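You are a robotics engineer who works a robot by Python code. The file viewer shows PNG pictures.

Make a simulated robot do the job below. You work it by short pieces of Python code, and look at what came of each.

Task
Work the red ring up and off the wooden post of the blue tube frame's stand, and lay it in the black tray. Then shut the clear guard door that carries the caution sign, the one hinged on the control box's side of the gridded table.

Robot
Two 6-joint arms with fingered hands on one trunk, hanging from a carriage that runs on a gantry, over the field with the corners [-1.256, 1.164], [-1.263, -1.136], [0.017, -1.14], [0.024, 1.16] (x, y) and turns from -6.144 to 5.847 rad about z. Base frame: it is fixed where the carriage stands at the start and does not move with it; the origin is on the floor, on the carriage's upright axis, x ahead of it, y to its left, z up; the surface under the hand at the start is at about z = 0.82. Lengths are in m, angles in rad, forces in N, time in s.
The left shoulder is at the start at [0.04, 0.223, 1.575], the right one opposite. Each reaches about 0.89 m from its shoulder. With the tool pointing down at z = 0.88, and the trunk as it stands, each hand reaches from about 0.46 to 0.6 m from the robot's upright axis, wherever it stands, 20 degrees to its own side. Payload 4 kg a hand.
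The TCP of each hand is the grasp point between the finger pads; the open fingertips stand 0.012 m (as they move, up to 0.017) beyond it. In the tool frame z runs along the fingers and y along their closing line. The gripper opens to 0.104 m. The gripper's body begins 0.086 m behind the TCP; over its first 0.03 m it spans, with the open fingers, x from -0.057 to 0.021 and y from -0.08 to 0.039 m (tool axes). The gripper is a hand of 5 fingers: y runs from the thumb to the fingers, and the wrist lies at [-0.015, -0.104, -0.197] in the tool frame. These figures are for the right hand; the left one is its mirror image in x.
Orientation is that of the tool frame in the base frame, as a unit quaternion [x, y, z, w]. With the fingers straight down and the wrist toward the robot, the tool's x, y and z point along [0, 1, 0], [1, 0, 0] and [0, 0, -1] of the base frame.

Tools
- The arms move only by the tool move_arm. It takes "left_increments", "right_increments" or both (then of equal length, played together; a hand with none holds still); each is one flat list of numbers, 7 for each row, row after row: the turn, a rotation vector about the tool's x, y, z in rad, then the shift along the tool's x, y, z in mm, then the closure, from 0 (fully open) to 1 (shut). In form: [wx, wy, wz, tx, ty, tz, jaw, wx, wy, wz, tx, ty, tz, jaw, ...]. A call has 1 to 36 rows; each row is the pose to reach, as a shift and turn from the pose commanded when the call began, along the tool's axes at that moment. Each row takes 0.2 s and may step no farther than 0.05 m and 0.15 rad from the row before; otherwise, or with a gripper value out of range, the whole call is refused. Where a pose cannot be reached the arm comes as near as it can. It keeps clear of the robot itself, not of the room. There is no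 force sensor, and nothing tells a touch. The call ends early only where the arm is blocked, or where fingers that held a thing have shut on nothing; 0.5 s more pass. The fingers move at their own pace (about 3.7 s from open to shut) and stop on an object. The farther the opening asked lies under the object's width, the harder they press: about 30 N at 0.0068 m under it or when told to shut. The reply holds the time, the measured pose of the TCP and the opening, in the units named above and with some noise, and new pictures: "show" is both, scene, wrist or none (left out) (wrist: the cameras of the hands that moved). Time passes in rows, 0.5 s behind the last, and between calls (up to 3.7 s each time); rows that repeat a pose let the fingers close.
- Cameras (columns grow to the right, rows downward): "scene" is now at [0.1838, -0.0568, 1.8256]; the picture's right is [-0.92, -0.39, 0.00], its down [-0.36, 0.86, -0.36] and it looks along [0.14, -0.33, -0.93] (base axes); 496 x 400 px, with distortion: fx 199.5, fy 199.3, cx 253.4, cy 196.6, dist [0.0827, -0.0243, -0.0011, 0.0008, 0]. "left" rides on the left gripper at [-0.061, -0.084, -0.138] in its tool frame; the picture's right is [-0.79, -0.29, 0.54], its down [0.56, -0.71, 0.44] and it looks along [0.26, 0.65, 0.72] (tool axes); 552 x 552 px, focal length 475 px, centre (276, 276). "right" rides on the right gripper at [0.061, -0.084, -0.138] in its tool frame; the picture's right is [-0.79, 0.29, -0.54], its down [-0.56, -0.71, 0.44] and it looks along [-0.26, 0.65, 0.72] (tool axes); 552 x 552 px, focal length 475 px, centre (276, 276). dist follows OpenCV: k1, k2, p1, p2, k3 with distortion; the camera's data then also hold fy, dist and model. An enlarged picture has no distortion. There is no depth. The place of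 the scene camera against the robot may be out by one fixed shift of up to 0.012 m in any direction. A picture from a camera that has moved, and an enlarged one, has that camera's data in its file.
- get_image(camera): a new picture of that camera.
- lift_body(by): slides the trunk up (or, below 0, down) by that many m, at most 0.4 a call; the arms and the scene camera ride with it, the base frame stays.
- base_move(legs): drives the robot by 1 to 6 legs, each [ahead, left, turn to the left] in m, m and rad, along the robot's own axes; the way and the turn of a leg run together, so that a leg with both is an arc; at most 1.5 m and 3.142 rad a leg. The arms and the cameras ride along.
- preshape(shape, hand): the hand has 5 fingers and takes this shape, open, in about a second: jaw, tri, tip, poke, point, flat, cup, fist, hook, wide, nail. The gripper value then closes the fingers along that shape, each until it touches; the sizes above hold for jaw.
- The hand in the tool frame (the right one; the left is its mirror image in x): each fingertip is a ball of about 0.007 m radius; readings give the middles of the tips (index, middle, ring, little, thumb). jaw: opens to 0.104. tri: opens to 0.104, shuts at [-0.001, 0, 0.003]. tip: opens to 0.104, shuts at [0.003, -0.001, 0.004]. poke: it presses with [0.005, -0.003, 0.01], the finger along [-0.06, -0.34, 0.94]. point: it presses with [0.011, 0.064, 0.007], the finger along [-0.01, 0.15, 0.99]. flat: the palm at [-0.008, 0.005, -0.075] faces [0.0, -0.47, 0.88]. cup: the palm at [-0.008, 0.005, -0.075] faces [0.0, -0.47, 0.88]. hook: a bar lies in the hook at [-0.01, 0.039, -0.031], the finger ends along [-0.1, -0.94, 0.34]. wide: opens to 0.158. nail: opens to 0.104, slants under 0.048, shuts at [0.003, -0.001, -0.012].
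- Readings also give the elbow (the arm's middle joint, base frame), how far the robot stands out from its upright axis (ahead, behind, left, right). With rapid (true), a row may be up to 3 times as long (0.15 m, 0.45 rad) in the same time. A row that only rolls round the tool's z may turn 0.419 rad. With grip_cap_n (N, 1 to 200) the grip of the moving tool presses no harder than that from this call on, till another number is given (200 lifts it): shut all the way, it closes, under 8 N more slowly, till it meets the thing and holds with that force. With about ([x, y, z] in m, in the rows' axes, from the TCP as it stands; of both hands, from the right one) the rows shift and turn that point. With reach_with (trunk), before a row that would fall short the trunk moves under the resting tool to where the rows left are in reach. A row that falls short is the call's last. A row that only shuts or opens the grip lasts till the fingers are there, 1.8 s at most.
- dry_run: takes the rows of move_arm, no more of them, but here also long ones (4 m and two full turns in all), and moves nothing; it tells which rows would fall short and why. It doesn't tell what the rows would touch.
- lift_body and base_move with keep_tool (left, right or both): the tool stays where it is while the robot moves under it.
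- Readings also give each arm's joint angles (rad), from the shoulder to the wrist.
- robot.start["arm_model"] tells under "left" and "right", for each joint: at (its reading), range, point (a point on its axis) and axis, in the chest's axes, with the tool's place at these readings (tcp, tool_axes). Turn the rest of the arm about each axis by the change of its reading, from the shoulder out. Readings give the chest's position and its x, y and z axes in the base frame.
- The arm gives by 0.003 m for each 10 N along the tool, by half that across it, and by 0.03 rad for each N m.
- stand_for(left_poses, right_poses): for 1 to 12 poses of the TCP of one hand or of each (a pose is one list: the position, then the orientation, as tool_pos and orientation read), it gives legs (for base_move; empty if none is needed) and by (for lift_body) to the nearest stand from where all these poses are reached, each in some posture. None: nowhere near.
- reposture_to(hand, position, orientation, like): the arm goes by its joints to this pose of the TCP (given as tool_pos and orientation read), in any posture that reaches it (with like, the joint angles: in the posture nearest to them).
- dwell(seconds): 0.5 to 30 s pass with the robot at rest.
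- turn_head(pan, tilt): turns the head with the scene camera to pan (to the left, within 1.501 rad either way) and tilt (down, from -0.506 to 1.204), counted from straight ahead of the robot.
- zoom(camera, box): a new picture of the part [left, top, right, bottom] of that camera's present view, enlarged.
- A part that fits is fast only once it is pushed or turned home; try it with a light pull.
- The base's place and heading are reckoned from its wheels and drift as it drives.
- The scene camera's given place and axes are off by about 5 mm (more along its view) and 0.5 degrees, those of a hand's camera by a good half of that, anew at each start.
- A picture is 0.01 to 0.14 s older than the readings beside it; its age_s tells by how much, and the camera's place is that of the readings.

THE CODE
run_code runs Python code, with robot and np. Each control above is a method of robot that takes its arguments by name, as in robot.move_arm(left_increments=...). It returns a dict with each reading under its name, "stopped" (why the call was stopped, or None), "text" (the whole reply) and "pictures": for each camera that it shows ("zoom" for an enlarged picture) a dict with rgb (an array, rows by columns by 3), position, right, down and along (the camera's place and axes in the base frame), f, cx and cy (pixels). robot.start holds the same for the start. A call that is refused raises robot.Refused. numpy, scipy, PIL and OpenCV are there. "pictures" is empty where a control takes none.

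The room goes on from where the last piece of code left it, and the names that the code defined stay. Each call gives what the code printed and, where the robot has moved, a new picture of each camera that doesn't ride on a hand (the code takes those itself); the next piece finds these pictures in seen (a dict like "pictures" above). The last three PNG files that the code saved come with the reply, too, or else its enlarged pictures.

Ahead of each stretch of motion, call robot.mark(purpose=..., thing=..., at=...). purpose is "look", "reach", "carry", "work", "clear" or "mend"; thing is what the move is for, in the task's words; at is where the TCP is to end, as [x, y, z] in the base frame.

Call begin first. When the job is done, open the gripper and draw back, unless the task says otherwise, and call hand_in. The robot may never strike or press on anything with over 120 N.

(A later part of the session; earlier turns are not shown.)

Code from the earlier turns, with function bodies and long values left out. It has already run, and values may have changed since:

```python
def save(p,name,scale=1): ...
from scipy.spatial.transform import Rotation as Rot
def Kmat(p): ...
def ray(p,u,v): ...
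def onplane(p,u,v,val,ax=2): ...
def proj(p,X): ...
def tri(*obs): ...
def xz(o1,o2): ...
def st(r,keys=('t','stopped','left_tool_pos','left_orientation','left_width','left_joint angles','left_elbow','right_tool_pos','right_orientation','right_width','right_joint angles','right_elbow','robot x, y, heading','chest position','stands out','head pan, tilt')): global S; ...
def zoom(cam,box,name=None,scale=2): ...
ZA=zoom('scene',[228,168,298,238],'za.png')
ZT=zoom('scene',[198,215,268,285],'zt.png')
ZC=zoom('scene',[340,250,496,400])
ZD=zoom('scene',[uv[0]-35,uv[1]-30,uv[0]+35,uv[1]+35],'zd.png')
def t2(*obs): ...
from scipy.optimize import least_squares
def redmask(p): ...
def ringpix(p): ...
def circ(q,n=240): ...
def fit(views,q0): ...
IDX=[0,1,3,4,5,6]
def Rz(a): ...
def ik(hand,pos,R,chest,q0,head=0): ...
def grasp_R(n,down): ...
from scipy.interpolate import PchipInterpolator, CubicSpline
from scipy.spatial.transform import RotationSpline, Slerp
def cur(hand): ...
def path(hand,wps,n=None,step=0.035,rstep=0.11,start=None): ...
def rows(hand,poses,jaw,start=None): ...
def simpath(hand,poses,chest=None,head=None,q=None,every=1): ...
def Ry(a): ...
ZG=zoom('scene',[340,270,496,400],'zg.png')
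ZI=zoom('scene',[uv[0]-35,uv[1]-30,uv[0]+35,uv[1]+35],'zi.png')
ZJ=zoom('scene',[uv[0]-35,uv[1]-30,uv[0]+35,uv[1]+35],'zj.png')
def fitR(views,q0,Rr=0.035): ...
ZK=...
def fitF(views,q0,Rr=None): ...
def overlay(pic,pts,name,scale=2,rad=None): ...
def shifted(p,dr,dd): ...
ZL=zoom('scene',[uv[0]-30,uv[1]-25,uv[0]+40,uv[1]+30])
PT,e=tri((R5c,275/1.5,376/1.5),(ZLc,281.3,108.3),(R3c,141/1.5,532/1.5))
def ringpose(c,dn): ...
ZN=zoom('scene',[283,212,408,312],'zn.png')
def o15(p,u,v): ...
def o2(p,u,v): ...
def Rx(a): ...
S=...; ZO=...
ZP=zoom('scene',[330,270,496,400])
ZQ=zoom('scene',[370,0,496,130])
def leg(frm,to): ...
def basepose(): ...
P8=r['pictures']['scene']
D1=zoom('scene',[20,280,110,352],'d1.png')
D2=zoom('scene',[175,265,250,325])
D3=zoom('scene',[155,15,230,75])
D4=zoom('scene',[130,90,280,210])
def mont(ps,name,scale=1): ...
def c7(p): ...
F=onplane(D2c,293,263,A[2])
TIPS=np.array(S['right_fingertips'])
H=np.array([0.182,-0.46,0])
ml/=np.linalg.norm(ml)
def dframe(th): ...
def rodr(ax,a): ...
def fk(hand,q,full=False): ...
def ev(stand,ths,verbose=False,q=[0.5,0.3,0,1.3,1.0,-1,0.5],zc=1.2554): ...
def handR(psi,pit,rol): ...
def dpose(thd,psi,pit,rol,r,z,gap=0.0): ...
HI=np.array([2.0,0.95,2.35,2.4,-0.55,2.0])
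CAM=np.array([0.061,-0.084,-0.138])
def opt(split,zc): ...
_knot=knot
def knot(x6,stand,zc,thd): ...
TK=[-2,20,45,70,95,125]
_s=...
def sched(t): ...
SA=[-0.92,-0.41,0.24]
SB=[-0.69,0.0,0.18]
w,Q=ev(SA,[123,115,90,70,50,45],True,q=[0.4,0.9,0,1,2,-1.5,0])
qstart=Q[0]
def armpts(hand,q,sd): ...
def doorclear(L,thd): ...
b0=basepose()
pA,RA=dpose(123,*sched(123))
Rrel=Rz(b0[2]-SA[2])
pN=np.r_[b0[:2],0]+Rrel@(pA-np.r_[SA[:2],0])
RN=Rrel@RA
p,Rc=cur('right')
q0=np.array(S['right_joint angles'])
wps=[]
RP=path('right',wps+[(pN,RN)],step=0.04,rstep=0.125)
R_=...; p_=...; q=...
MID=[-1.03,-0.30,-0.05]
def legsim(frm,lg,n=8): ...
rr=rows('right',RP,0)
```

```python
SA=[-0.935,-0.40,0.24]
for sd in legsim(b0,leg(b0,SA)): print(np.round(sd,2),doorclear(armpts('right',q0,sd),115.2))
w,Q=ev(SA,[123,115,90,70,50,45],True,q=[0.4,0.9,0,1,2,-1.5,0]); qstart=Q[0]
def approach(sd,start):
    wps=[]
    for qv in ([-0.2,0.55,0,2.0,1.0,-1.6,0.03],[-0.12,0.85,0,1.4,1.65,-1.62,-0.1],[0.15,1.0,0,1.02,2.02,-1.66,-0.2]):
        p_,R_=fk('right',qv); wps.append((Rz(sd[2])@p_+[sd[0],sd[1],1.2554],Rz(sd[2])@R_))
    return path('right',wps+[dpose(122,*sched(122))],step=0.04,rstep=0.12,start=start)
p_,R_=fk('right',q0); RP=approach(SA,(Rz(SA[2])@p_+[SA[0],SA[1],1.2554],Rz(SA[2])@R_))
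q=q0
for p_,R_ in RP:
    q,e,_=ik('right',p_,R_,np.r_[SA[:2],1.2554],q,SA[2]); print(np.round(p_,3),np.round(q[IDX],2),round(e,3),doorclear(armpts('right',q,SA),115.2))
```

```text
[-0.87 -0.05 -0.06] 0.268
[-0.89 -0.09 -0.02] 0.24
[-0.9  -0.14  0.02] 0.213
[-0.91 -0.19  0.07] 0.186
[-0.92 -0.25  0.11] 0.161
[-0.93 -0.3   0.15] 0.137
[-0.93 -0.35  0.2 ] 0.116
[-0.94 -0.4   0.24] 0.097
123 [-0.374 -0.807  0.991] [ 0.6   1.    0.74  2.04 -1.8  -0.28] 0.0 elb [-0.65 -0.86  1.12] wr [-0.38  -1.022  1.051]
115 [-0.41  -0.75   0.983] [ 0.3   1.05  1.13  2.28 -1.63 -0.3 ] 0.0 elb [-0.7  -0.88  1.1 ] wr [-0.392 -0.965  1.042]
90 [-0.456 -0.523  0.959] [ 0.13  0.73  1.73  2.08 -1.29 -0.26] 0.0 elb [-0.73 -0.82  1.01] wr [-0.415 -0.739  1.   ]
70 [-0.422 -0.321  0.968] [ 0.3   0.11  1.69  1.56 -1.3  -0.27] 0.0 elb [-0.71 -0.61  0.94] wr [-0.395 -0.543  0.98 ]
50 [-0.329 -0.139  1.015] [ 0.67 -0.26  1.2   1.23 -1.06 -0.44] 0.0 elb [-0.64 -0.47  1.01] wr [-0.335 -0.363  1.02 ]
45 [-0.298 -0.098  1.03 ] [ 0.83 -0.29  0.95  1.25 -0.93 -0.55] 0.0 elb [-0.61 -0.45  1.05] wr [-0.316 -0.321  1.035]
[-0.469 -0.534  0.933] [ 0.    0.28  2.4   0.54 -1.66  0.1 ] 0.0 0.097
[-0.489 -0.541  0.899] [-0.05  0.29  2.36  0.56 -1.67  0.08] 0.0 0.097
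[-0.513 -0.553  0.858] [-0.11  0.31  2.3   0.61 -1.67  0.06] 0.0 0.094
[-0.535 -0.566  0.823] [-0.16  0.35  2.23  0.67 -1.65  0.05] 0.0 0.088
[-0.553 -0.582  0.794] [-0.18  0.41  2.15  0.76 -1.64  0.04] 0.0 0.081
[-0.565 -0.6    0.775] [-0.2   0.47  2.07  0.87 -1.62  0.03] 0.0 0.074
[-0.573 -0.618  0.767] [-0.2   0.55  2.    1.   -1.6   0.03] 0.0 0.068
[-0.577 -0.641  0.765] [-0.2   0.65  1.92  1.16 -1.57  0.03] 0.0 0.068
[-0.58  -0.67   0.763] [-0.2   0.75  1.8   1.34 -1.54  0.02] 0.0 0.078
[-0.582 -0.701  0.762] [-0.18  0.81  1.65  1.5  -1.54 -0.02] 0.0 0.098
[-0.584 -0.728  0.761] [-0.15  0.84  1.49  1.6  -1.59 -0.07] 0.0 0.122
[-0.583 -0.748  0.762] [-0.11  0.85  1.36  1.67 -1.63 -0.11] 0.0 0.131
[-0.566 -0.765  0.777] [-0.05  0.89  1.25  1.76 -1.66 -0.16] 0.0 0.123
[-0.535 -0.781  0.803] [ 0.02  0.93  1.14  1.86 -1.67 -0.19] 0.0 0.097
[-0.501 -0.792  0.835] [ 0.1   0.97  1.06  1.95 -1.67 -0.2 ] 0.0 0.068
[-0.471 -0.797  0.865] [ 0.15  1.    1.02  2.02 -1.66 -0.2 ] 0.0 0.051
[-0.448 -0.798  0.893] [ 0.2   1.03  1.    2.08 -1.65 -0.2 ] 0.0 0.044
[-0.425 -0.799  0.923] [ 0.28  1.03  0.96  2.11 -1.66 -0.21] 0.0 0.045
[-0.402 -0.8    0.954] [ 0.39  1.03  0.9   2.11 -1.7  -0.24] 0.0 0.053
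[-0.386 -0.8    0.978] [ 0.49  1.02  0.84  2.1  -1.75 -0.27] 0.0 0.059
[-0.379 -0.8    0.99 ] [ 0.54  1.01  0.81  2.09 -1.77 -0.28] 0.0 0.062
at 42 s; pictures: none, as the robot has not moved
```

```python
p_,R_=fk('right',q0)
robot.mark(purpose="reach", thing="clear guard door with the caution sign", at=[float(x) for x in Rz(SA[2])@p_+[SA[0],SA[1],1.2554]])
r=robot.base_move(legs=[leg(basepose(),SA)]); st(r); print(basepose())
P9=r['pictures']['scene']; save(P9,'scene.png',2); print(P9['position'])
uv=proj(P9,[F,F+[0,0,0.935]]); print(uv)
```

```text
t : 44.9
stopped : None
left_tool_pos : [-0.5802, -0.0493, 0.9705]
left_orientation : [0.619, 0.784, 0.04, 0.032]
left_width : 0.1037
left_joint angles : [0.113, -0.086, 0.0, 2.452, -0.075, -1.817, -0.066]
left_elbow : [-0.8701, -0.1872, 0.9185]
right_tool_pos : [-0.4568, -0.535, 0.9482]
right_orientation : [0.492, 0.866, 0.08, -0.04]
right_width : 0.0
right_joint angles : [0.03, 0.288, 0.0, 2.412, 0.538, -1.644, 0.112]
right_elbow : [-0.7804, -0.6926, 0.9273]
robot x, y, heading : [-0.9352, -0.3995, 0.232]
chest position : [-0.9321, -0.3993, 1.2541]
stands out : [0.546, 0.094, 0.323, 0.384]
head pan, tilt : [-1.199, 0.4]
[-0.9321, -0.3993, 0.23299737903844628]
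[-0.7158 -0.4508  1.5767]
[[201.7226 374.0369]
 [136.0444 -20.5142]]
at 45 s; pictures: scene, scene.png
```

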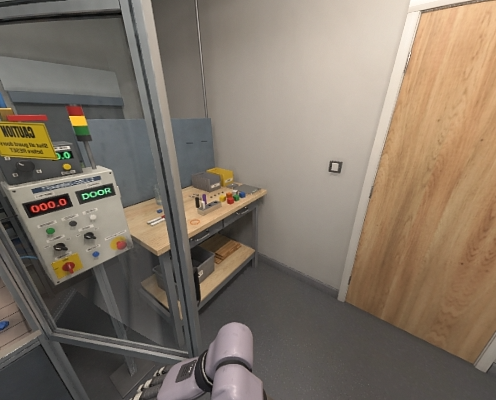

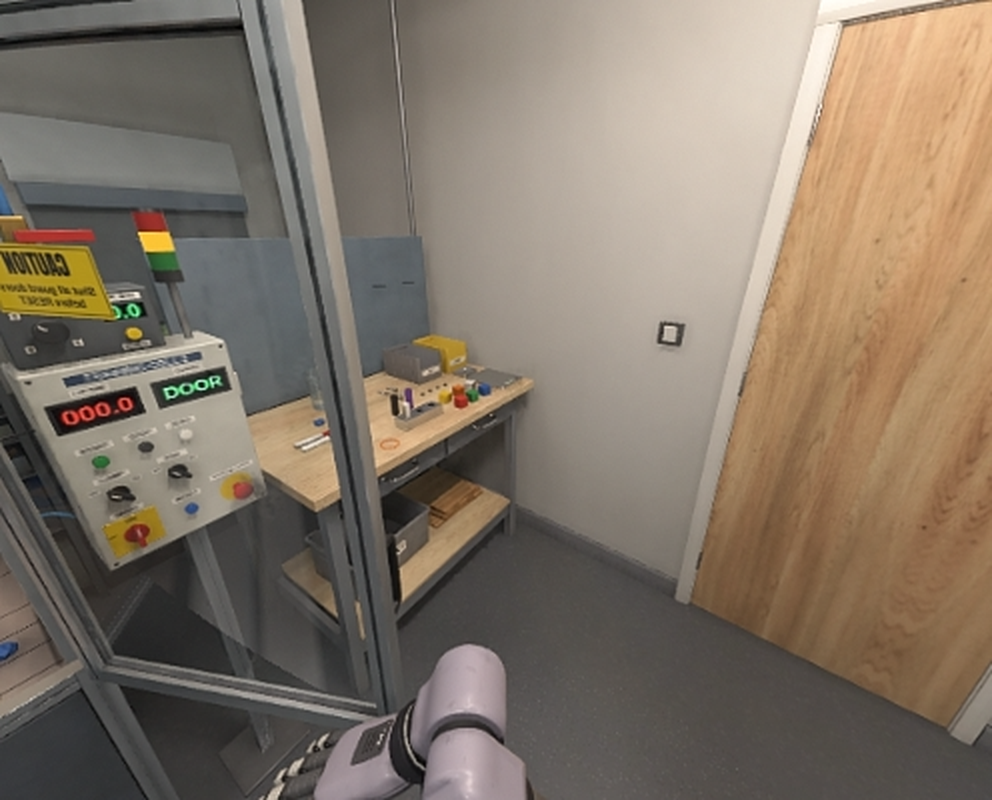

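```python
E1=zoom('scene',[155,250,235,320],'e1.png')
E2=zoom('scene',[150,305,230,370],'e2.png')
E3=zoom('scene',[10,300,100,372],'e3.png')
E4=zoom('scene',[100,0,180,64])
```

```text
at 45 s; pictures: e1.png, e2.png, e3.png
```

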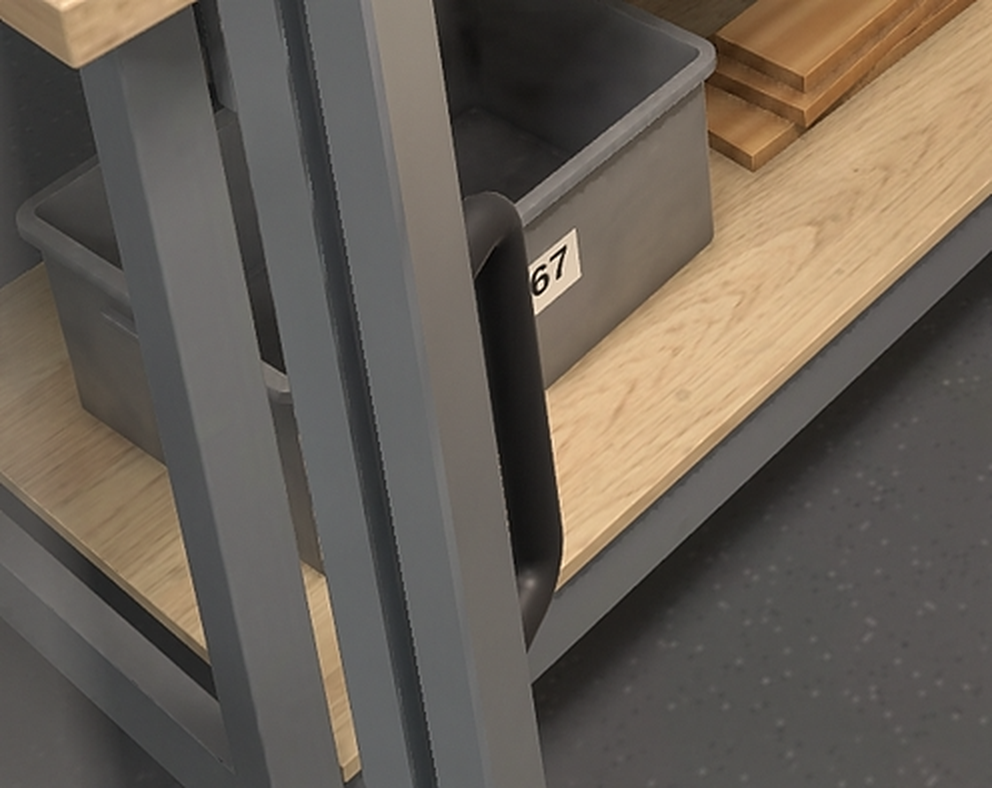

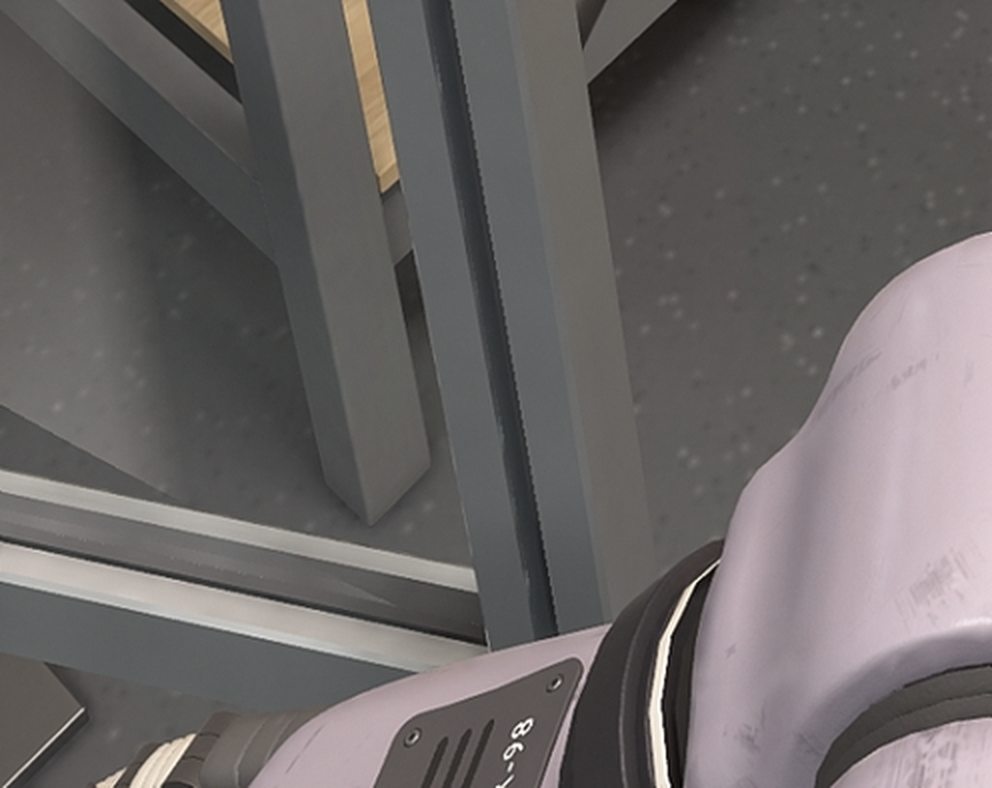

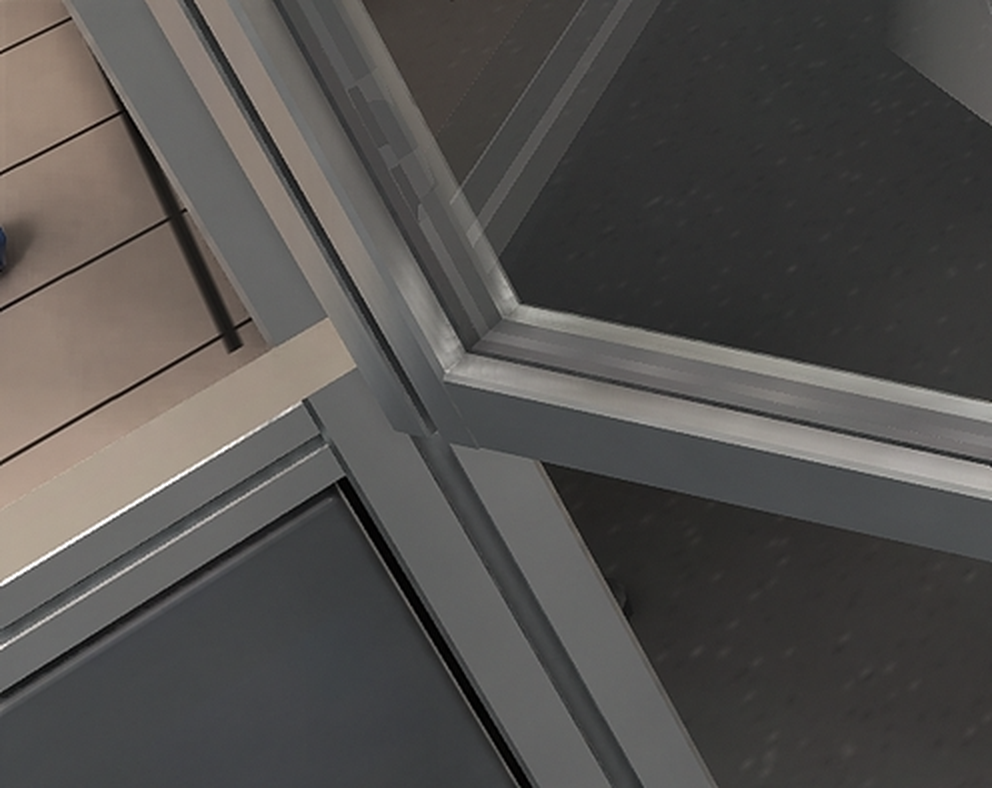

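```python
# bundle adjustment: scene camera offset (chest frame) + small rotation, per-stand odometry error
stands={'s0':(0.0,[ZA,ZD,ZG,ZC,ZT]),'s1':(0.4025,[ZI,ZJ,ZK,ZL,ZN,ZO,ZP,ZQ]),'s2':(-0.102,[D1,D2,D3,D4,P8]),'s3':(0.233,[E1,E2,E3,E4,P9])}
def whichstand(p):
    for i,(k,(h,l)) in enumerate(stands.items()):
        if any(p is x for x in l): return i,h
pk,Rk=np.array([0.7004,0.0539,0.9301]),Rot.from_quat([0.683,0.502,0.427,-0.316]).as_matrix()
tk=np.array([[0.0108,0.0593,0.0021],[-0.0107,0.0594,0.0043],[0.0001,-0.0591,0.0026]])@Rk.T+pk
pts={'idx':([o2(ZK,662,305)],tk[0]),'mid':([o2(ZK,644,346)],tk[1]),'th':([o2(ZK,478,481)],tk[2]),
 'post':([o2(ZA,503,241),o2(ZD,501.5,286),o2(ZI,581,283),o2(ZJ,610,256),o2(ZK,461,263)],PT),
 'tapec':([o2(ZA,402,712),o2(ZT,743,187),o2(ZN,625,252)],np.array([0.523,0.1172,0.82])),
 'hole':([o2(ZT,927,416),o2(ZN,799,573)],0.82),
 'A':([o2(D1,432,546),o2(ZP,180,503),o2(ZG,339,513),o2(E3,394,431),o2(ZC,221,527)],None),
 'B':([o2(D1,512,463),o2(ZP,260,486),o2(ZG,402,573),o2(E3,443,381),o2(ZC,257,566)],None),
 'Bo':([o2(D1,553,396),o2(ZP,272,450),o2(ZG,457,584),o2(E3,523,304),o2(ZC,296,574)],None),
 'tc':([o2(D1,372,432),o2(ZP,125,397),o2(ZG,388,405),o2(ZC,255,449)],0.82),
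 'gl':([o2(D1,224,524),o2(ZP,72,437),o2(ZG,298,358),o2(E3,236,349),o2(ZC,199,416)],0.82),
 'Fo':([(D2,231,200),o2(E2,474,567)],None)}
names=list(pts)
def corr(p,x):
    i,h=whichstand(p); B_=np.stack([p['right'],p['down'],p['along']],1)@Rot.from_rotvec(x[3:6]).as_matrix(); e=x[9+3*i:12+3*i]
    B_=Rz(e[2])@B_; q=dict(p); q['right'],q['down'],q['along']=B_.T; q['position']=p['position']+Rz(h)@x[:3]+B_@x[6:9]+[e[0],e[1],0]; return q
NS=len(stands); NP=9+3*NS
def fb(x):
    r_=[x[:3]/0.007,x[3:6]/0.006,x[6:9]/0.004,(x[9:NP].reshape(-1,3)/[0.003,0.003,0.003]).ravel(),x[12:15]/0.0003]
    X=dict(zip(names,x[NP:].reshape(-1,3)))
    for n_,(obs,kn) in pts.items():
        for p_,u,v in obs: r_.append((proj(corr(p_,x),X[n_])[0]-[u,v])/p_['f']/0.001)
        if kn is not None: r_.append((X[n_]-kn)/0.0015 if np.ndim(kn) else [(X[n_][2]-kn)/0.001])
    r_.append([(X['Fo'][2]-X['Bo'][2])/0.001,(X['B'][2]-X['Bo'][2])/0.002])
    return np.concatenate(r_)
x0=np.r_[np.zeros(NP),np.concatenate([tri(*o)[0] if len(o)>1 else k for o,k in pts.values()])]
s=least_squares(fb,x0); XB=s.x; print(s.cost,XB[:9],XB[9:NP].reshape(-1,3))
XP=dict(zip(names,XB[NP:].reshape(-1,3))); print(XP)
E1c,E2c,D2c,D3c=[corr(p_,XB) for p_ in (E1,E2,D2,D3)]
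F=onplane(D2c,293,263,XP['A'][2]); u=(F-XP['A'])[:2]; print('F',F,np.linalg.norm(u),np.degrees(np.arctan2(-u[0],u[1])),'top',onplane(D3c,269,115,F[1],1))
def xy(a,b):
    (o,d),(p_,e)=ray(*a),ray(*b); t=np.linalg.solve(np.array([[d[0],-e[0]],[d[1],-e[1]]]),(p_-o)[:2]); return o+t[0]*d
print('inner edge',xy(o2(E2c,600,600),(D2c,293,258)),'pane edge',xy(o2(E2c,480,600),(D2c,236,231)))
for y in (-0.72,-0.735,-0.75): print('handle',onplane(*o2(E1c,497,200),y,1),onplane(*o2(E1c,535,600),y,1))
print('outer edge',onplane(*o2(E1c,490,380),F[1]-0.027,1))
for y in (-0.45,-0.46,-0.47): print('hinge',onplane(*o2(corr(ZP,XB),226,272),y,1),onplane(*o2(corr(ZG,XB),570,491),y,1),onplane(*o2(corr(ZQ,XB),505,645),y,1))
```

```text
209.06447024981685 [ 0.0002 -0.0002 -0.0035 -0.005  -0.0044 -0.0044  0.0025  0.0046 -0.005 ] [[ 0.0004  0.0013  0.0006]
 [ 0.     -0.      0.    ]
 [ 0.0013  0.0015  0.0002]
 [-0.0045  0.0025  0.0004]]
{'idx': array([0.7588, 0.043 , 0.9383]), 'mid': array([0.7566, 0.0358, 0.918 ]), 'th': array([0.6441, 0.0734, 0.9288]), 'post': array([0.7105, 0.116 , 0.9575]), 'tapec': array([0.5233, 0.1166, 0.8204]), 'hole': array([0.4374, 0.0089, 0.82  ]), 'A': array([ 0.1623, -0.4253,  0.806 ]), 'B': array([ 0.1392, -0.4404,  0.8326]), 'Bo': array([ 0.1413, -0.4618,  0.8398]), 'tc': array([ 0.2133, -0.445 ,  0.8219]), 'gl': array([ 0.2251, -0.4044,  0.8188]), 'Fo': array([-0.3147, -0.6702,  0.8419])}
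F [-0.3635 -0.6658  0.806 ] 0.5781889623603085 114.57959148746481 top [-0.3677 -0.6658  1.7354]
inner edge [-0.3599 -0.673   0.8716] pane edge [-0.3286 -0.6594  0.8595]
handle [-0.3327 -0.72    1.1587] [-0.3244 -0.72    1.0132]
handle [-0.3113 -0.735   1.1362] [-0.3026 -0.735   0.9828]
handle [-0.2899 -0.75    1.1138] [-0.2807 -0.75    0.9524]
outer edge [-0.3589 -0.6928  1.138 ]
hinge [ 0.1824 -0.45    0.9518] [ 0.1849 -0.45    0.9496] [ 0.1797 -0.45    1.5697]
hinge [ 0.1836 -0.46    0.9415] [ 0.1865 -0.46    0.9346] [ 0.1809 -0.46    1.5697]
hinge [ 0.1848 -0.47    0.9311] [ 0.1881 -0.47    0.9196] [ 0.182  -0.47    1.5697]
at 45 s; pictures: none, as the robot has not moved
```

```python
H=np.array([0.182,-0.454,0]); ZC_=1.455
_s=PchipInterpolator(TK,np.array([[20,9,22,0.566,1.31],[36,13,38,0.565,1.29],[56,16,48,0.563,1.27],[66,14,52,0.562,1.255],[68,2,58,0.561,1.24],[52,-10,70,0.560,1.24]]))
SA=basepose(); SB=[-0.68,0.02,0.18]
w,Q=ev(SA,[122,115,105,95,85,70,60,50,45],True,q=[0.4,0.9,0,1,2,-1.5,0],zc=ZC_)
ev(SB,[45,30,20,10,5,0,-2],True,Q[-1],zc=ZC_);
def armpts(hand,q,sd,zc=None):
    zc=ZC_ if zc is None else zc
    p_,R_,pts=fk(hand,q,True); sg=1 if hand=='right' else -1
    T=(TIPS if hand=='right' else np.array(S['left_fingertips']))@R_.T+p_
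    L=[(t,0.012) for t in T]+[(p_+R_@[-0.01*sg,0.0,-0.085],0.055),(p_+R_@(CAM*[sg,1,1]),0.035),(pts[5],0.09),(pts[3],0.08),((pts[3]+pts[5])/2,0.07),(pts[1],0.09)]
    return [(Rz(sd[2])@a+[sd[0],sd[1],zc],r_) for a,r_ in L]
def handleclear(L,thd):
    er,ep=dframe(np.radians(thd)); o=[]
    for a,r_ in L:
        x,y=(a-H)@er,(a-H)@ep; o.append(np.linalg.norm([x-0.569,max(0,y,-0.05-y),max(0,a[2]-1.135,0.975-a[2])])-r_-0.008)
    return round(min(o),3)
print([handleclear(armpts('right',q,SA),t) for q,t in zip(Q,[115,115,105,95,85,70,60,50,45])])
def approach(sd,start):
    wps=[]
    for qv in ([-0.22,0.62,0,2.05,1.05,-1.5,0.05],[-0.15,1.0,0,1.42,1.85,-1.42,-0.08]):
        p_,R_=fk('right',qv); wps.append((Rz(sd[2])@p_+[sd[0],sd[1],ZC_],Rz(sd[2])@R_))
    return path('right',wps+[dpose(120.5,*sched(120.5))],step=0.038,rstep=0.115,start=start)
p_,R_=fk('right',q0); RP=approach(SA,(Rz(SA[2])@p_+[SA[0],SA[1],ZC_],Rz(SA[2])@R_))
q=q0
for p_,R_ in RP:
    q,e,_=ik('right',p_,R_,np.r_[SA[:2],ZC_],q,SA[2]); L=armpts('right',q,SA); print(np.round(p_,3),np.round(q[IDX],2),round(e,3),doorclear(L,114.8),handleclear(L,114.8))
```

```text
122 [-0.383 -0.797  1.24 ] [ 0.43  1.12  1.01  2.25 -1.68 -0.16] 0.0 elb [-0.68 -0.89  1.33] wr [-0.388 -1.012  1.3  ]
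115 [-0.415 -0.745  1.233] [ 0.21  1.19  1.28  2.43 -1.52 -0.24] 0.0 elb [-0.71 -0.9   1.34] wr [-0.401 -0.961  1.291]
105 [-0.446 -0.659  1.223] [ 0.07  1.17  1.58  2.48 -1.32 -0.3 ] 0.0 elb [-0.73 -0.91  1.32] wr [-0.414 -0.874  1.277]
95 [-0.461 -0.564  1.213] [ 0.08  0.99  1.82  2.28 -1.18 -0.21] 0.0 elb [-0.73 -0.88  1.27] wr [-0.425 -0.78   1.26 ]
85 [-0.46  -0.463  1.206] [ 0.14  0.64  1.95  1.93 -1.17 -0.07] 0.0 elb [-0.73 -0.79  1.18] wr [-0.43  -0.682  1.241]
70 [-0.429 -0.313  1.206] [ 0.29  0.06  1.85  1.43 -1.31 -0.1 ] 0.0 elb [-0.71 -0.6   1.13] wr [-0.41  -0.535  1.224]
60 [-0.389 -0.218  1.209] [ 0.43 -0.19  1.63  1.18 -1.27 -0.21] 0.0 elb [-0.69 -0.5   1.16] wr [-0.383 -0.441  1.226]
50 [-0.336 -0.13   1.212] [ 0.63 -0.32  1.27  1.07 -1.06 -0.35] 0.0 elb [-0.66 -0.45  1.21] wr [-0.35  -0.353  1.23 ]
45 [-0.304 -0.089  1.215] [ 0.78 -0.35  1.01  1.1  -0.91 -0.45] 0.0 elb [-0.63 -0.44  1.25] wr [-0.33  -0.311  1.233]
45 [-0.304 -0.089  1.215] [-0.36  1.22  2.23  2.75 -0.5  -0.9 ] 0.0 elb [-0.56 -0.51  1.33] wr [-0.33  -0.311  1.233]
30 [-0.191  0.017  1.223] [ 0.03  0.15  2.26  1.12 -1.05  0.07] 0.0 elb [-0.55 -0.23  1.12] wr [-0.266 -0.191  1.256]
20 [-0.103  0.07   1.23 ] [ 0.25 -0.18  2.04  0.7  -1.12 -0.02] 0.0 elb [-0.5  -0.11  1.13] wr [-0.213 -0.119  1.275]
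10 [-0.006  0.104  1.236] [ 0.48 -0.29  1.7   0.42 -0.96 -0.04] 0.0 elb [-0.44 -0.06  1.18] wr [-0.145 -0.061  1.296]
5 [0.044 0.113 1.239] [ 0.61 -0.3   1.49  0.29 -0.85 -0.01] 0.0 elb [-0.41 -0.05  1.2 ] wr [-0.108 -0.036  1.307]
0 [0.094 0.117 1.243] [ 0.76 -0.29  1.24  0.17 -0.72  0.05] 0.0 elb [-0.37 -0.05  1.24] wr [-0.069 -0.015  1.319]
-2 [0.115 0.118 1.244] [ 0.83 -0.28  1.12  0.11 -0.66  0.09] 0.0 elb [-0.36 -0.05  1.25] wr [-0.053 -0.008  1.324]
[np.float64(0.072), np.float64(0.046), np.float64(0.042), np.float64(0.041), np.float64(0.046), np.float64(0.058), np.float64(0.065), np.float64(0.071), np.float64(0.074)]
[-0.467 -0.537  1.132] [ 0.    0.29  2.4   0.55 -1.65  0.1 ] 0.0 0.091 0.125
[-0.488 -0.545  1.099] [-0.06  0.31  2.37  0.59 -1.65  0.09] 0.0 0.091 0.126
[-0.513 -0.558  1.058] [-0.12  0.35  2.3   0.65 -1.64  0.07] 0.0 0.088 0.129
[-0.533 -0.573  1.024] [-0.16  0.4   2.23  0.73 -1.62  0.06] 0.0 0.082 0.125
[-0.548 -0.59   0.999] [-0.19  0.47  2.15  0.84 -1.59  0.06] 0.0 0.076 0.107
[-0.556 -0.609  0.985] [-0.21  0.56  2.08  0.97 -1.54  0.05] 0.0 0.072 0.095
[-0.556 -0.63   0.983] [-0.23  0.68  2.02  1.14 -1.45  0.05] 0.0 0.074 0.09
[-0.554 -0.66   0.985] [-0.25  0.83  1.92  1.35 -1.35  0.05] 0.0 0.083 0.096
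[-0.55  -0.695  0.987] [-0.26  0.95  1.79  1.57 -1.28  0.01] 0.0 0.089 0.101
[-0.544 -0.728  0.991] [-0.24  1.    1.63  1.74 -1.3  -0.03] 0.0 0.084 0.105
[-0.538 -0.752  0.995] [-0.19  1.01  1.49  1.83 -1.37 -0.07] 0.0 0.088 0.102
[-0.53  -0.762  1.001] [-0.13  0.99  1.39  1.86 -1.45 -0.09] 0.0 0.086 0.097
[-0.52  -0.768  1.014] [-0.07  1.    1.32  1.9  -1.5  -0.11] 0.0 0.079 0.087
[-0.506 -0.773  1.036] [-0.03  1.02  1.27  1.97 -1.53 -0.12] 0.0 0.067 0.075
[-0.488 -0.778  1.065] [ 0.01  1.06  1.24  2.06 -1.54 -0.13] 0.0 0.054 0.059
[-0.468 -0.781  1.1  ] [ 0.05  1.1   1.21  2.15 -1.55 -0.14] 0.0 0.042 0.04
[-0.445 -0.784  1.141] [ 0.12  1.13  1.19  2.23 -1.57 -0.15] 0.0 0.035 0.018
[-0.42  -0.785  1.185] [ 0.21  1.15  1.15  2.29 -1.59 -0.16] 0.0 0.039 0.017
[-0.4   -0.786  1.221] [ 0.32  1.14  1.1   2.31 -1.63 -0.17] 0.0 0.048 0.046
[-0.391 -0.786  1.238] [ 0.37  1.14  1.08  2.3  -1.65 -0.17] 0.0 0.052 0.066
at 45 s; pictures: none, as the robot has not moved
```

```python
robot.mark(purpose="reach", thing="clear guard door with the caution sign", at=[float(x) for x in np.array(S['right_tool_pos'])+[0,0,0.2]])
r=robot.lift_body(by=0.2); st(r); SA=basepose(); ZC_=S['chest position'][2]
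pe,Re=dpose(120.5,*sched(120.5))
def fkb(qv): p_,R_=fk('right',qv); return (Rz(SA[2])@p_+[SA[0],SA[1],ZC_],Rz(SA[2])@R_)
w1=fkb([-0.2,0.65,0,2.1,1.1,-1.45,0.05]); w2=fkb([-0.3,1.15,0,1.55,2.0,-1.22,-0.1]); w3=fkb([-0.08,1.26,0,1.25,2.35,-1.36,-0.18]); print(w1[0],w2[0],w3[0])
RP=path('right',[w1,w2,w3,(pe,Re)],step=0.036,rstep=0.11)
q=S['right_joint angles']
for p_,R_ in RP:
    q,e,_=ik('right',p_,R_,np.r_[SA[:2],ZC_],q,SA[2]); L=armpts('right',q,SA); print(np.round(p_,3),np.round(q[IDX],2),round(e,3),doorclear(L,114.8),handleclear(L,114.8))
rr=rows('right',RP,0); print(robot.dry_run(right_increments=rr)['text'])
sw=[dpose(t,*sched(t)) for t in np.linspace(116,45,36-len(RP))]
print(robot.dry_run(right_increments=rows('right',RP+sw,0))['text'])
```

```text
t : 47.9
stopped : None
left_tool_pos : [-0.5799, -0.049, 1.1701]
left_orientation : [0.618, 0.785, 0.04, 0.031]
left_width : 0.1037
left_joint angles : [0.112, -0.087, 0.0, 2.45, -0.075, -1.813, -0.068]
left_elbow : [-0.872, -0.1867, 1.1164]
right_tool_pos : [-0.4574, -0.5347, 1.147]
right_orientation : [0.492, 0.866, 0.08, -0.041]
right_width : 0.0
right_joint angles : [0.03, 0.286, 0.0, 2.41, 0.536, -1.642, 0.11]
right_elbow : [-0.7805, -0.6937, 1.1249]
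robot x, y, heading : [-0.9352, -0.3999, 0.234]
chest position : [-0.9317, -0.4006, 1.4561]
stands out : [0.546, 0.094, 0.323, 0.383]
head pan, tilt : [-1.199, 0.4]
[-0.5398 -0.6032  1.0097] [-0.5347 -0.7589  1.0194] [-0.4495 -0.8067  1.1303]
[-0.466 -0.537  1.132] [-0.    0.31  2.4   0.57 -1.63  0.11] 0.0 0.089 0.125
[-0.484 -0.544  1.102] [-0.06  0.36  2.36  0.65 -1.61  0.1 ] 0.0 0.085 0.127
[-0.506 -0.556  1.065] [-0.12  0.41  2.3   0.75 -1.59  0.08] 0.0 0.08 0.124
[-0.524 -0.571  1.035] [-0.16  0.48  2.23  0.85 -1.55  0.07] 0.0 0.074 0.119
[-0.536 -0.587  1.016] [-0.18  0.56  2.16  0.97 -1.51  0.06] 0.0 0.069 0.102
[-0.54  -0.605  1.01 ] [-0.2   0.66  2.09  1.12 -1.44  0.05] 0.0 0.066 0.092
[-0.54 -0.63  1.01] [-0.23  0.8   2.03  1.3  -1.34  0.05] 0.0 0.073 0.091
[-0.539 -0.662  1.011] [-0.27  0.95  1.94  1.5  -1.22  0.04] 0.0 0.072 0.09
[-0.538 -0.697  1.013] [-0.31  1.07  1.82  1.7  -1.15  0.01] 0.0 0.074 0.094
[-0.537 -0.729  1.015] [-0.33  1.13  1.7   1.87 -1.14 -0.04] 0.0 0.075 0.091
[-0.535 -0.754  1.018] [-0.31  1.15  1.58  1.98 -1.2  -0.09] 0.0 0.085 0.094
[-0.529 -0.77   1.027] [-0.27  1.15  1.48  2.05 -1.26 -0.13] 0.0 0.087 0.095
[-0.511 -0.786  1.049] [-0.22  1.18  1.4   2.15 -1.3  -0.17] 0.0 0.078 0.083
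[-0.485 -0.798  1.081] [-0.17  1.22  1.32  2.25 -1.33 -0.19] 0.0 0.07 0.064
[-0.46  -0.806  1.114] [-0.11  1.25  1.27  2.32 -1.35 -0.19] 0.0 0.068 0.047
[-0.441 -0.806  1.144] [-0.05  1.26  1.24  2.37 -1.37 -0.17] 0.0 0.068 0.036
[-0.424 -0.804  1.173] [ 0.05  1.25  1.2   2.37 -1.43 -0.17] 0.0 0.066 0.029
[-0.408 -0.798  1.204] [ 0.19  1.2   1.14  2.35 -1.53 -0.17] 0.0 0.061 0.04
[-0.396 -0.791  1.227] [ 0.31  1.16  1.1   2.32 -1.61 -0.17] 0.0 0.056 0.056
[-0.391 -0.786  1.238] [ 0.37  1.14  1.09  2.31 -1.64 -0.17] 0.0 0.052 0.066
right 20 rows, max step [0.045 0.134]
every row is in reach
right fingertips at the last pose, as now bent (base frame): [[-0.305, -0.749, 1.266], [-0.288, -0.751, 1.244], [-0.287, -0.766, 1.222], [-0.296, -0.795, 1.204], [-0.331, -0.781, 1.298]]
right 36 rows, max step [0.049 0.134]
right hand would fall short: row 34, 35, 36 (row 34: the arm would meet the robot's body; short by 0.005 m and 0.0 rad; another posture of the arm reaches the last pose; with reach_with the robot looks for a place from which the rows are in reach)
right fingertips at the last pose, as now bent (base frame): [[-0.244, -0.061, 1.286], [-0.218, -0.061, 1.275], [-0.206, -0.073, 1.255], [-0.204, -0.098, 1.23], [-0.282, -0.096, 1.295]]
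at 48 s; pictures: scene
```

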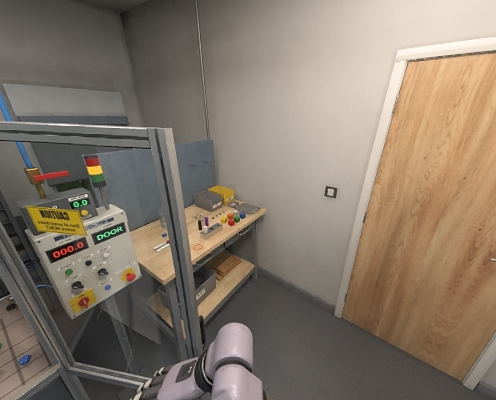

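```python
def mk(tab): 
    f=PchipInterpolator(TK,np.array(tab)); return f
_s=mk([[28,9,26,0.566,1.32],[44,16,38,0.565,1.29],[62,24,44,0.563,1.26],[70,22,48,0.562,1.245],[70,5,56,0.561,1.24],[52,-10,70,0.560,1.24]])
w,Q=ev(SA,[120.5,105,95,85,70,60,55,50,45],True,q=[0.4,0.9,0,1,2,-1.5,0],zc=ZC_)
for SB in ([-0.70,-0.06,0.25],[-0.70,-0.03,0.18],[-0.69,-0.10,0.32]):
    print(SB); ev(SB,[55,50,40,30,20,10,0,-2],True,Q[-3],zc=ZC_)
print([handleclear(armpts('right',q,SA),t) for q,t in zip(Q,[115,105,95,85,70,60,55,50,45])])
pe,Re=dpose(120.5,*sched(120.5)); RP=path('right',[w1,w2,w3,(pe,Re)],step=0.036,rstep=0.11)
ts=np.linspace(120,45,16); sw=[dpose(t,*sched(t)) for t in ts]
print(dict(zip(range(len(RP)+1,37),ts.round())))
print(robot.dry_run(right_increments=rows('right',RP+sw,0))['text'])
```

```text
120.5 [-0.391 -0.787  1.238] [ 0.38  1.13  1.07  2.3  -1.65 -0.18] 0.0 elb [-0.69 -0.89  1.33] wr [-0.39  -1.002  1.297]
105 [-0.444 -0.66   1.219] [ 0.11  1.13  1.55  2.45 -1.38 -0.33] 0.0 elb [-0.72 -0.9   1.31] wr [-0.408 -0.875  1.27 ]
95 [-0.457 -0.566  1.207] [ 0.11  0.94  1.76  2.29 -1.24 -0.29] 0.0 elb [-0.73 -0.87  1.26] wr [-0.417 -0.782  1.248]
85 [-0.455 -0.463  1.194] [ 0.15  0.59  1.86  2.   -1.21 -0.25] 0.0 elb [-0.73 -0.78  1.18] wr [-0.42  -0.683  1.216]
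70 [-0.42  -0.31   1.183] [ 0.32  0.08  1.68  1.62 -1.29 -0.39] 0.0 elb [-0.7  -0.6   1.14] wr [-0.392 -0.532  1.18 ]
60 [-0.38  -0.218  1.184] [ 0.48 -0.13  1.42  1.43 -1.24 -0.52] 0.0 elb [-0.67 -0.52  1.17] wr [-0.361 -0.44   1.181]
55 [-0.355 -0.174  1.186] [ 0.58 -0.19  1.25  1.39 -1.16 -0.61] 0.0 elb [-0.65 -0.5   1.19] wr [-0.344 -0.397  1.182]
50 [-0.327 -0.132  1.189] [ 0.72 -0.24  1.01  1.41 -1.06 -0.73] 0.0 elb [-0.62 -0.47  1.22] wr [-0.326 -0.355  1.185]
45 [-0.296 -0.092  1.192] [ 1.01 -0.24  0.48  1.61 -0.95 -1.04] 0.0 elb [-0.57 -0.46  1.3 ] wr [-0.304 -0.316  1.189]
[-0.7, -0.06, 0.25]
55 [-0.355 -0.174  1.186] [-0.43  1.13  2.07  2.86 -0.83 -1.19] 0.007 elb [-0.56 -0.58  1.31] wr [-0.337 -0.393  1.179]
50 [-0.327 -0.132  1.189] [-0.33  0.95  2.15  2.56 -0.71 -0.93] 0.0 elb [-0.57 -0.55  1.26] wr [-0.326 -0.355  1.185]
40 [-0.261 -0.055  1.197] [-0.1   0.43  2.18  1.75 -0.86 -0.36] 0.0 elb [-0.57 -0.41  1.14] wr [-0.282 -0.278  1.197]
30 [-0.186  0.01   1.211] [ 0.11  0.04  2.08  1.21 -1.04 -0.17] 0.0 elb [-0.54 -0.26  1.12] wr [-0.238 -0.207  1.227]
20 [-0.1    0.06   1.226] [ 0.34 -0.17  1.86  0.83 -1.05 -0.13] 0.0 elb [-0.48 -0.17  1.15] wr [-0.184 -0.144  1.261]
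10 [-0.007  0.094  1.24 ] [ 0.59 -0.24  1.53  0.58 -0.91 -0.1 ] 0.0 elb [-0.42 -0.14  1.2 ] wr [-0.119 -0.092  1.292]
0 [0.091 0.109 1.254] [ 0.89 -0.23  1.04  0.38 -0.68 -0.03] 0.0 elb [-0.35 -0.12  1.27] wr [-0.048 -0.051  1.325]
-2 [0.111 0.11  1.256] [ 0.97 -0.23  0.91  0.35 -0.62 -0.01] 0.0 elb [-0.34 -0.12  1.29] wr [-0.033 -0.044  1.332]
[-0.7, -0.03, 0.18]
55 [-0.355 -0.174  1.186] [-0.38  1.13  2.03  2.83 -0.9  -1.14] 0.0 elb [-0.59 -0.55  1.31] wr [-0.344 -0.397  1.182]
50 [-0.327 -0.132  1.189] [-0.26  0.91  2.1   2.5  -0.83 -0.85] 0.0 elb [-0.6  -0.51  1.24] wr [-0.326 -0.355  1.185]
40 [-0.261 -0.055  1.197] [-0.06  0.44  2.13  1.81 -0.93 -0.39] 0.0 elb [-0.58 -0.38  1.14] wr [-0.282 -0.278  1.197]
30 [-0.186  0.01   1.211] [ 0.14  0.06  2.05  1.27 -1.09 -0.2 ] 0.0 elb [-0.54 -0.25  1.12] wr [-0.238 -0.207  1.227]
20 [-0.1    0.06   1.226] [ 0.36 -0.17  1.84  0.89 -1.09 -0.17] 0.0 elb [-0.49 -0.16  1.15] wr [-0.184 -0.144  1.261]
10 [-0.007  0.094  1.24 ] [ 0.61 -0.25  1.5   0.64 -0.94 -0.15] 0.0 elb [-0.42 -0.12  1.2 ] wr [-0.119 -0.092  1.292]
0 [0.091 0.109 1.254] [ 0.91 -0.25  1.01  0.45 -0.7  -0.1 ] 0.0 elb [-0.36 -0.11  1.28] wr [-0.048 -0.051  1.325]
-2 [0.111 0.11  1.256] [ 0.99 -0.25  0.87  0.42 -0.63 -0.09] 0.0 elb [-0.34 -0.11  1.3 ] wr [-0.033 -0.044  1.332]
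[-0.69, -0.1, 0.32]
55 [-0.355 -0.174  1.186] [-0.49  1.11  2.16  2.86 -0.7  -1.24] 0.012 elb [-0.53 -0.61  1.31] wr [-0.333 -0.389  1.177]
50 [-0.327 -0.132  1.189] [-0.4   0.94  2.24  2.53 -0.58 -0.95] 0.0 elb [-0.54 -0.58  1.26] wr [-0.326 -0.355  1.185]
40 [-0.261 -0.055  1.197] [-0.16  0.35  2.25  1.6  -0.83 -0.3 ] 0.0 elb [-0.57 -0.42  1.13] wr [-0.282 -0.278  1.197]
30 [-0.186  0.01   1.211] [ 0.07 -0.03  2.13  1.09 -1.03 -0.16] 0.0 elb [-0.53 -0.27  1.12] wr [-0.238 -0.207  1.227]
20 [-0.1    0.06   1.226] [ 0.31 -0.22  1.9   0.74 -1.02 -0.11] 0.0 elb [-0.48 -0.19  1.15] wr [-0.184 -0.144  1.261]
10 [-0.007  0.094  1.24 ] [ 0.56 -0.26  1.56  0.49 -0.87 -0.05] 0.0 elb [-0.42 -0.15  1.19] wr [-0.119 -0.092  1.292]
0 [0.091 0.109 1.254] [ 0.86 -0.24  1.09  0.28 -0.66  0.06] 0.0 elb [-0.35 -0.14  1.26] wr [-0.048 -0.051  1.325]
-2 [0.111 0.11  1.256] [ 0.93 -0.23  0.96  0.23 -0.61  0.09] 0.0 elb [-0.33 -0.13  1.28] wr [-0.033 -0.044  1.332]
[np.float64(0.065), np.float64(0.041), np.float64(0.041), np.float64(0.043), np.float64(0.042), np.float64(0.045), np.float64(0.048), np.float64(0.051), np.float64(0.055)]
{21: np.float64(120.0), 22: np.float64(115.0), 23: np.float64(110.0), 24: np.float64(105.0), 25: np.float64(100.0), 26: np.float64(95.0), 27: np.float64(90.0), 28: np.float64(85.0), 29: np.float64(80.0), 30: np.float64(75.0), 31: np.float64(70.0), 32: np.float64(65.0), 33: np.float64(60.0), 34: np.float64(55.0), 35: np.float64(50.0), 36: np.float64(45.0)}
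right 36 rows, max step [0.053 0.134]
every row is in reach
right fingertips at the last pose, as now bent (base frame): [[-0.247, -0.066, 1.272], [-0.22, -0.062, 1.265], [-0.205, -0.072, 1.246], [-0.198, -0.095, 1.22], [-0.283, -0.104, 1.274]]
at 48 s; pictures: scene
```

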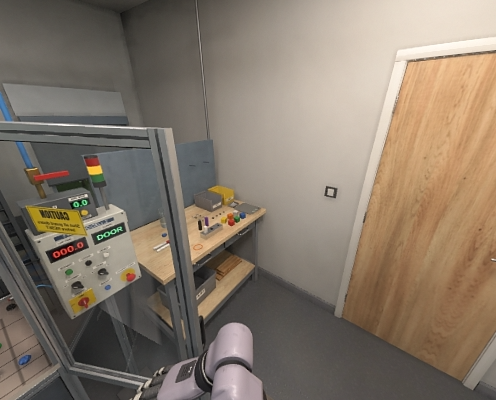

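```python
rr=rows('right',RP,0)
robot.mark(purpose="reach", thing="clear guard door with the caution sign", at=[float(x) for x in pe])
r=robot.move_arm(right_increments=rr,grip_cap_n=200); st(r); print(r['right_fingertips'])
def doorpts(thd,zs=(1.15,1.2,1.25,1.3,1.35),rs=(0.554,0.584),ps=(0.004,)):
    er,ep=dframe(np.radians(thd)); return np.array([H+er*r_+ep*p_+[0,0,z] for r_ in rs for p_ in ps for z in zs])
RA1=robot.get_image(camera='right')['pictures']['right']; overlay(shifted(RA1,.0003,.0025),doorpts(114.8,np.arange(1.1,1.5,0.01),ps=(0.004,0.034)),'o1.png',1.5)
P10=robot.get_image(camera='scene')['pictures']['scene']
uv=proj(P10,[-0.32,-0.74,1.22])[0]; E5=zoom('scene',[uv[0]-55,uv[1]-45,uv[0]+55,uv[1]+45]); stands['s3'][1].extend([E5,P10])
p,Rc=cur('right')
overlay(corr(E5,XB),np.r_[doorpts(114.8,np.arange(1.1,1.4,0.02),ps=(0.004,0.034)),np.array(S['right_fingertips'])@Rc.T+p],'o2.png',2)
```

```text
right 20 rows, max step [0.045 0.134]
t : 53.0
stopped : None
left_tool_pos : [-0.582, -0.0488, 1.1698]
left_orientation : [0.618, 0.785, 0.04, 0.031]
left_width : 0.1037
left_joint angles : [0.113, -0.087, 0.0, 2.452, -0.075, -1.815, -0.068]
left_elbow : [-0.8729, -0.1875, 1.1187]
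right_tool_pos : [-0.3887, -0.7852, 1.2368]
right_orientation : [0.403, 0.733, 0.291, -0.464]
right_width : 0.0
right_joint angles : [0.389, 1.124, 0.0, 1.073, 2.292, -1.655, -0.176]
right_elbow : [-0.6881, -0.8906, 1.3266]
robot x, y, heading : [-0.9352, -0.3999, 0.234]
chest position : [-0.9317, -0.4006, 1.4561]
stands out : [0.558, 0.094, 0.323, 0.764]
head pan, tilt : [-1.199, 0.4]
[[0.0154, 0.0928, -0.0213], [-0.0098, 0.1059, -0.0201], [-0.0346, 0.0986, -0.024], [-0.0586, 0.0745, -0.0363], [0.04, 0.0568, -0.0474]]
at 53 s; pictures: scene, o1.png, o2.png
```

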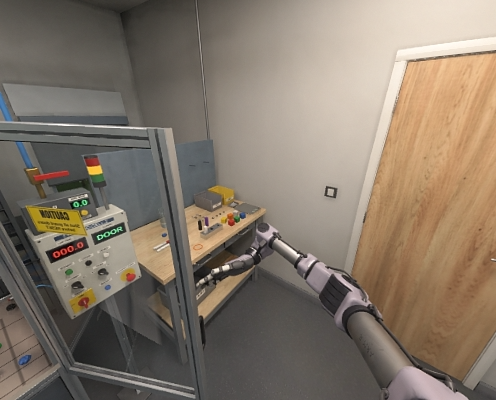

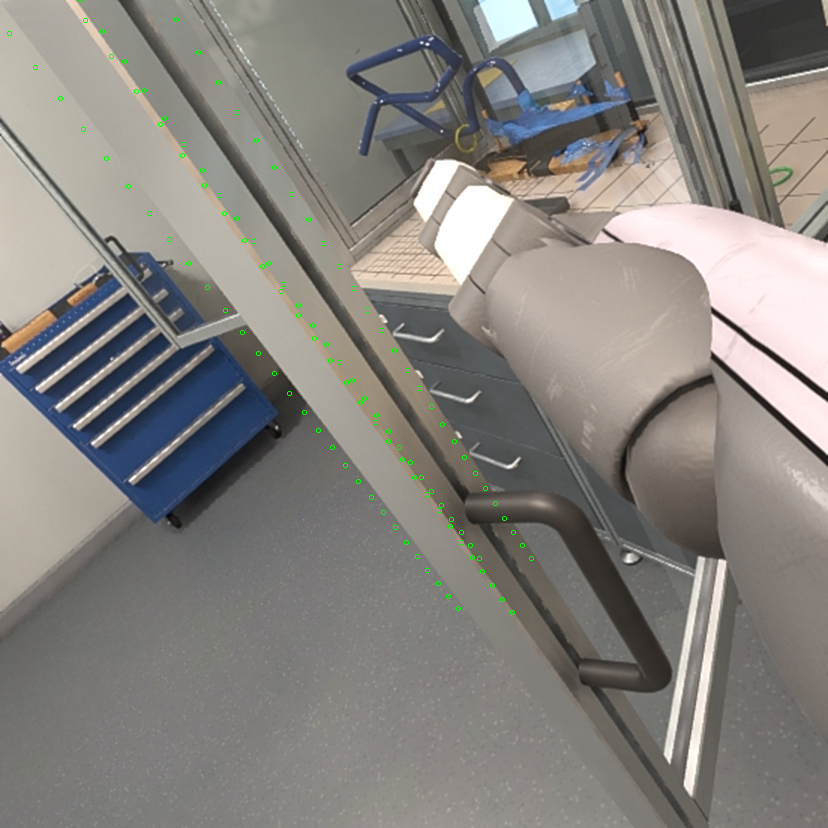

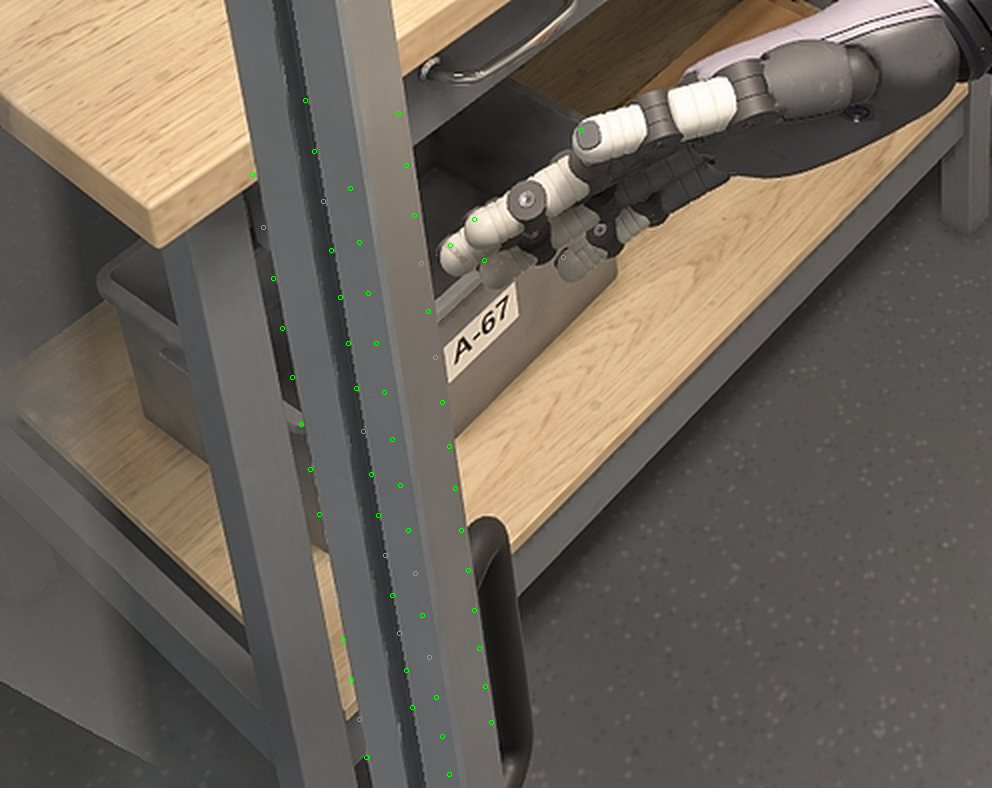

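```python
TIPS=np.array(S['right_fingertips'])
_s=mk([[28,9,26,0.567,1.32],[44,16,38,0.566,1.29],[62,24,44,0.565,1.26],[70,22,48,0.564,1.245],[70,5,56,0.563,1.24],[52,-10,70,0.562,1.24]])
w=np.array([1.2,2,1.8,1.5,1.8,2.4]+[3.2]*16+[2.8,2.4,2.0,1.5,1.0,0.6]); ts=120.5-(120.5-48)*np.cumsum(w)/w.sum()
sw=[dpose(t,*sched(t)) for t in ts]
rr=rows('right',sw,0); d=robot.dry_run(right_increments=rr); print(d['text'])
if d['text'].startswith('every row'):
    robot.mark(purpose="work", thing="clear guard door with the caution sign", at=[float(x) for x in sw[-1][0]])
    r=robot.move_arm(right_increments=rr); st(r); print(r['right_fingertips'],sw[-1][0])
    RA2=robot.get_image(camera='right')['pictures']['right']; overlay(shifted(RA2,.0003,.0025),doorpts(48.4,np.arange(1.1,1.5,0.01),ps=(0.004,)),'o1.png',1.5)
    P11=robot.get_image(camera='scene')['pictures']['scene']; stands['s3'][1].append(P11)
    overlay(corr(P11,XB),doorpts(48.4,(0.806,1.735),rs=np.linspace(0.006,0.584,12)),'o2.png',2)
```

```text
right 28 rows, max step [0.034 0.052]
every row is in reach
right fingertips at the last pose, as now bent (base frame): [[-0.272, -0.089, 1.268], [-0.245, -0.084, 1.26], [-0.23, -0.093, 1.24], [-0.222, -0.115, 1.214], [-0.307, -0.127, 1.269]]
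t : 59.0
stopped : None
left_tool_pos : [-0.5819, -0.0488, 1.1698]
left_orientation : [0.618, 0.785, 0.04, 0.031]
left_width : 0.1037
left_joint angles : [0.112, -0.087, 0.0, 2.452, -0.075, -1.815, -0.068]
left_elbow : [-0.8729, -0.1875, 1.1187]
right_tool_pos : [-0.322, -0.1135, 1.1867]
right_orientation : [0.202, 0.806, 0.484, -0.275]
right_width : 0.0
right_joint angles : [0.771, -0.253, 0.0, 0.906, 1.429, -1.014, -0.789]
right_elbow : [-0.6144, -0.467, 1.2392]
robot x, y, heading : [-0.9352, -0.3999, 0.234]
chest position : [-0.9317, -0.4006, 1.4561]
stands out : [0.766, 0.094, 0.323, 0.291]
head pan, tilt : [-1.199, 0.4]
[[0.0144, 0.0939, -0.0222], [-0.0098, 0.1059, -0.0201], [-0.0346, 0.0986, -0.024], [-0.0586, 0.0745, -0.0363], [0.04, 0.0568, -0.0474]] [-0.3208 -0.1135  1.1858]
at 59 s; pictures: scene, o1.png, o2.png
```

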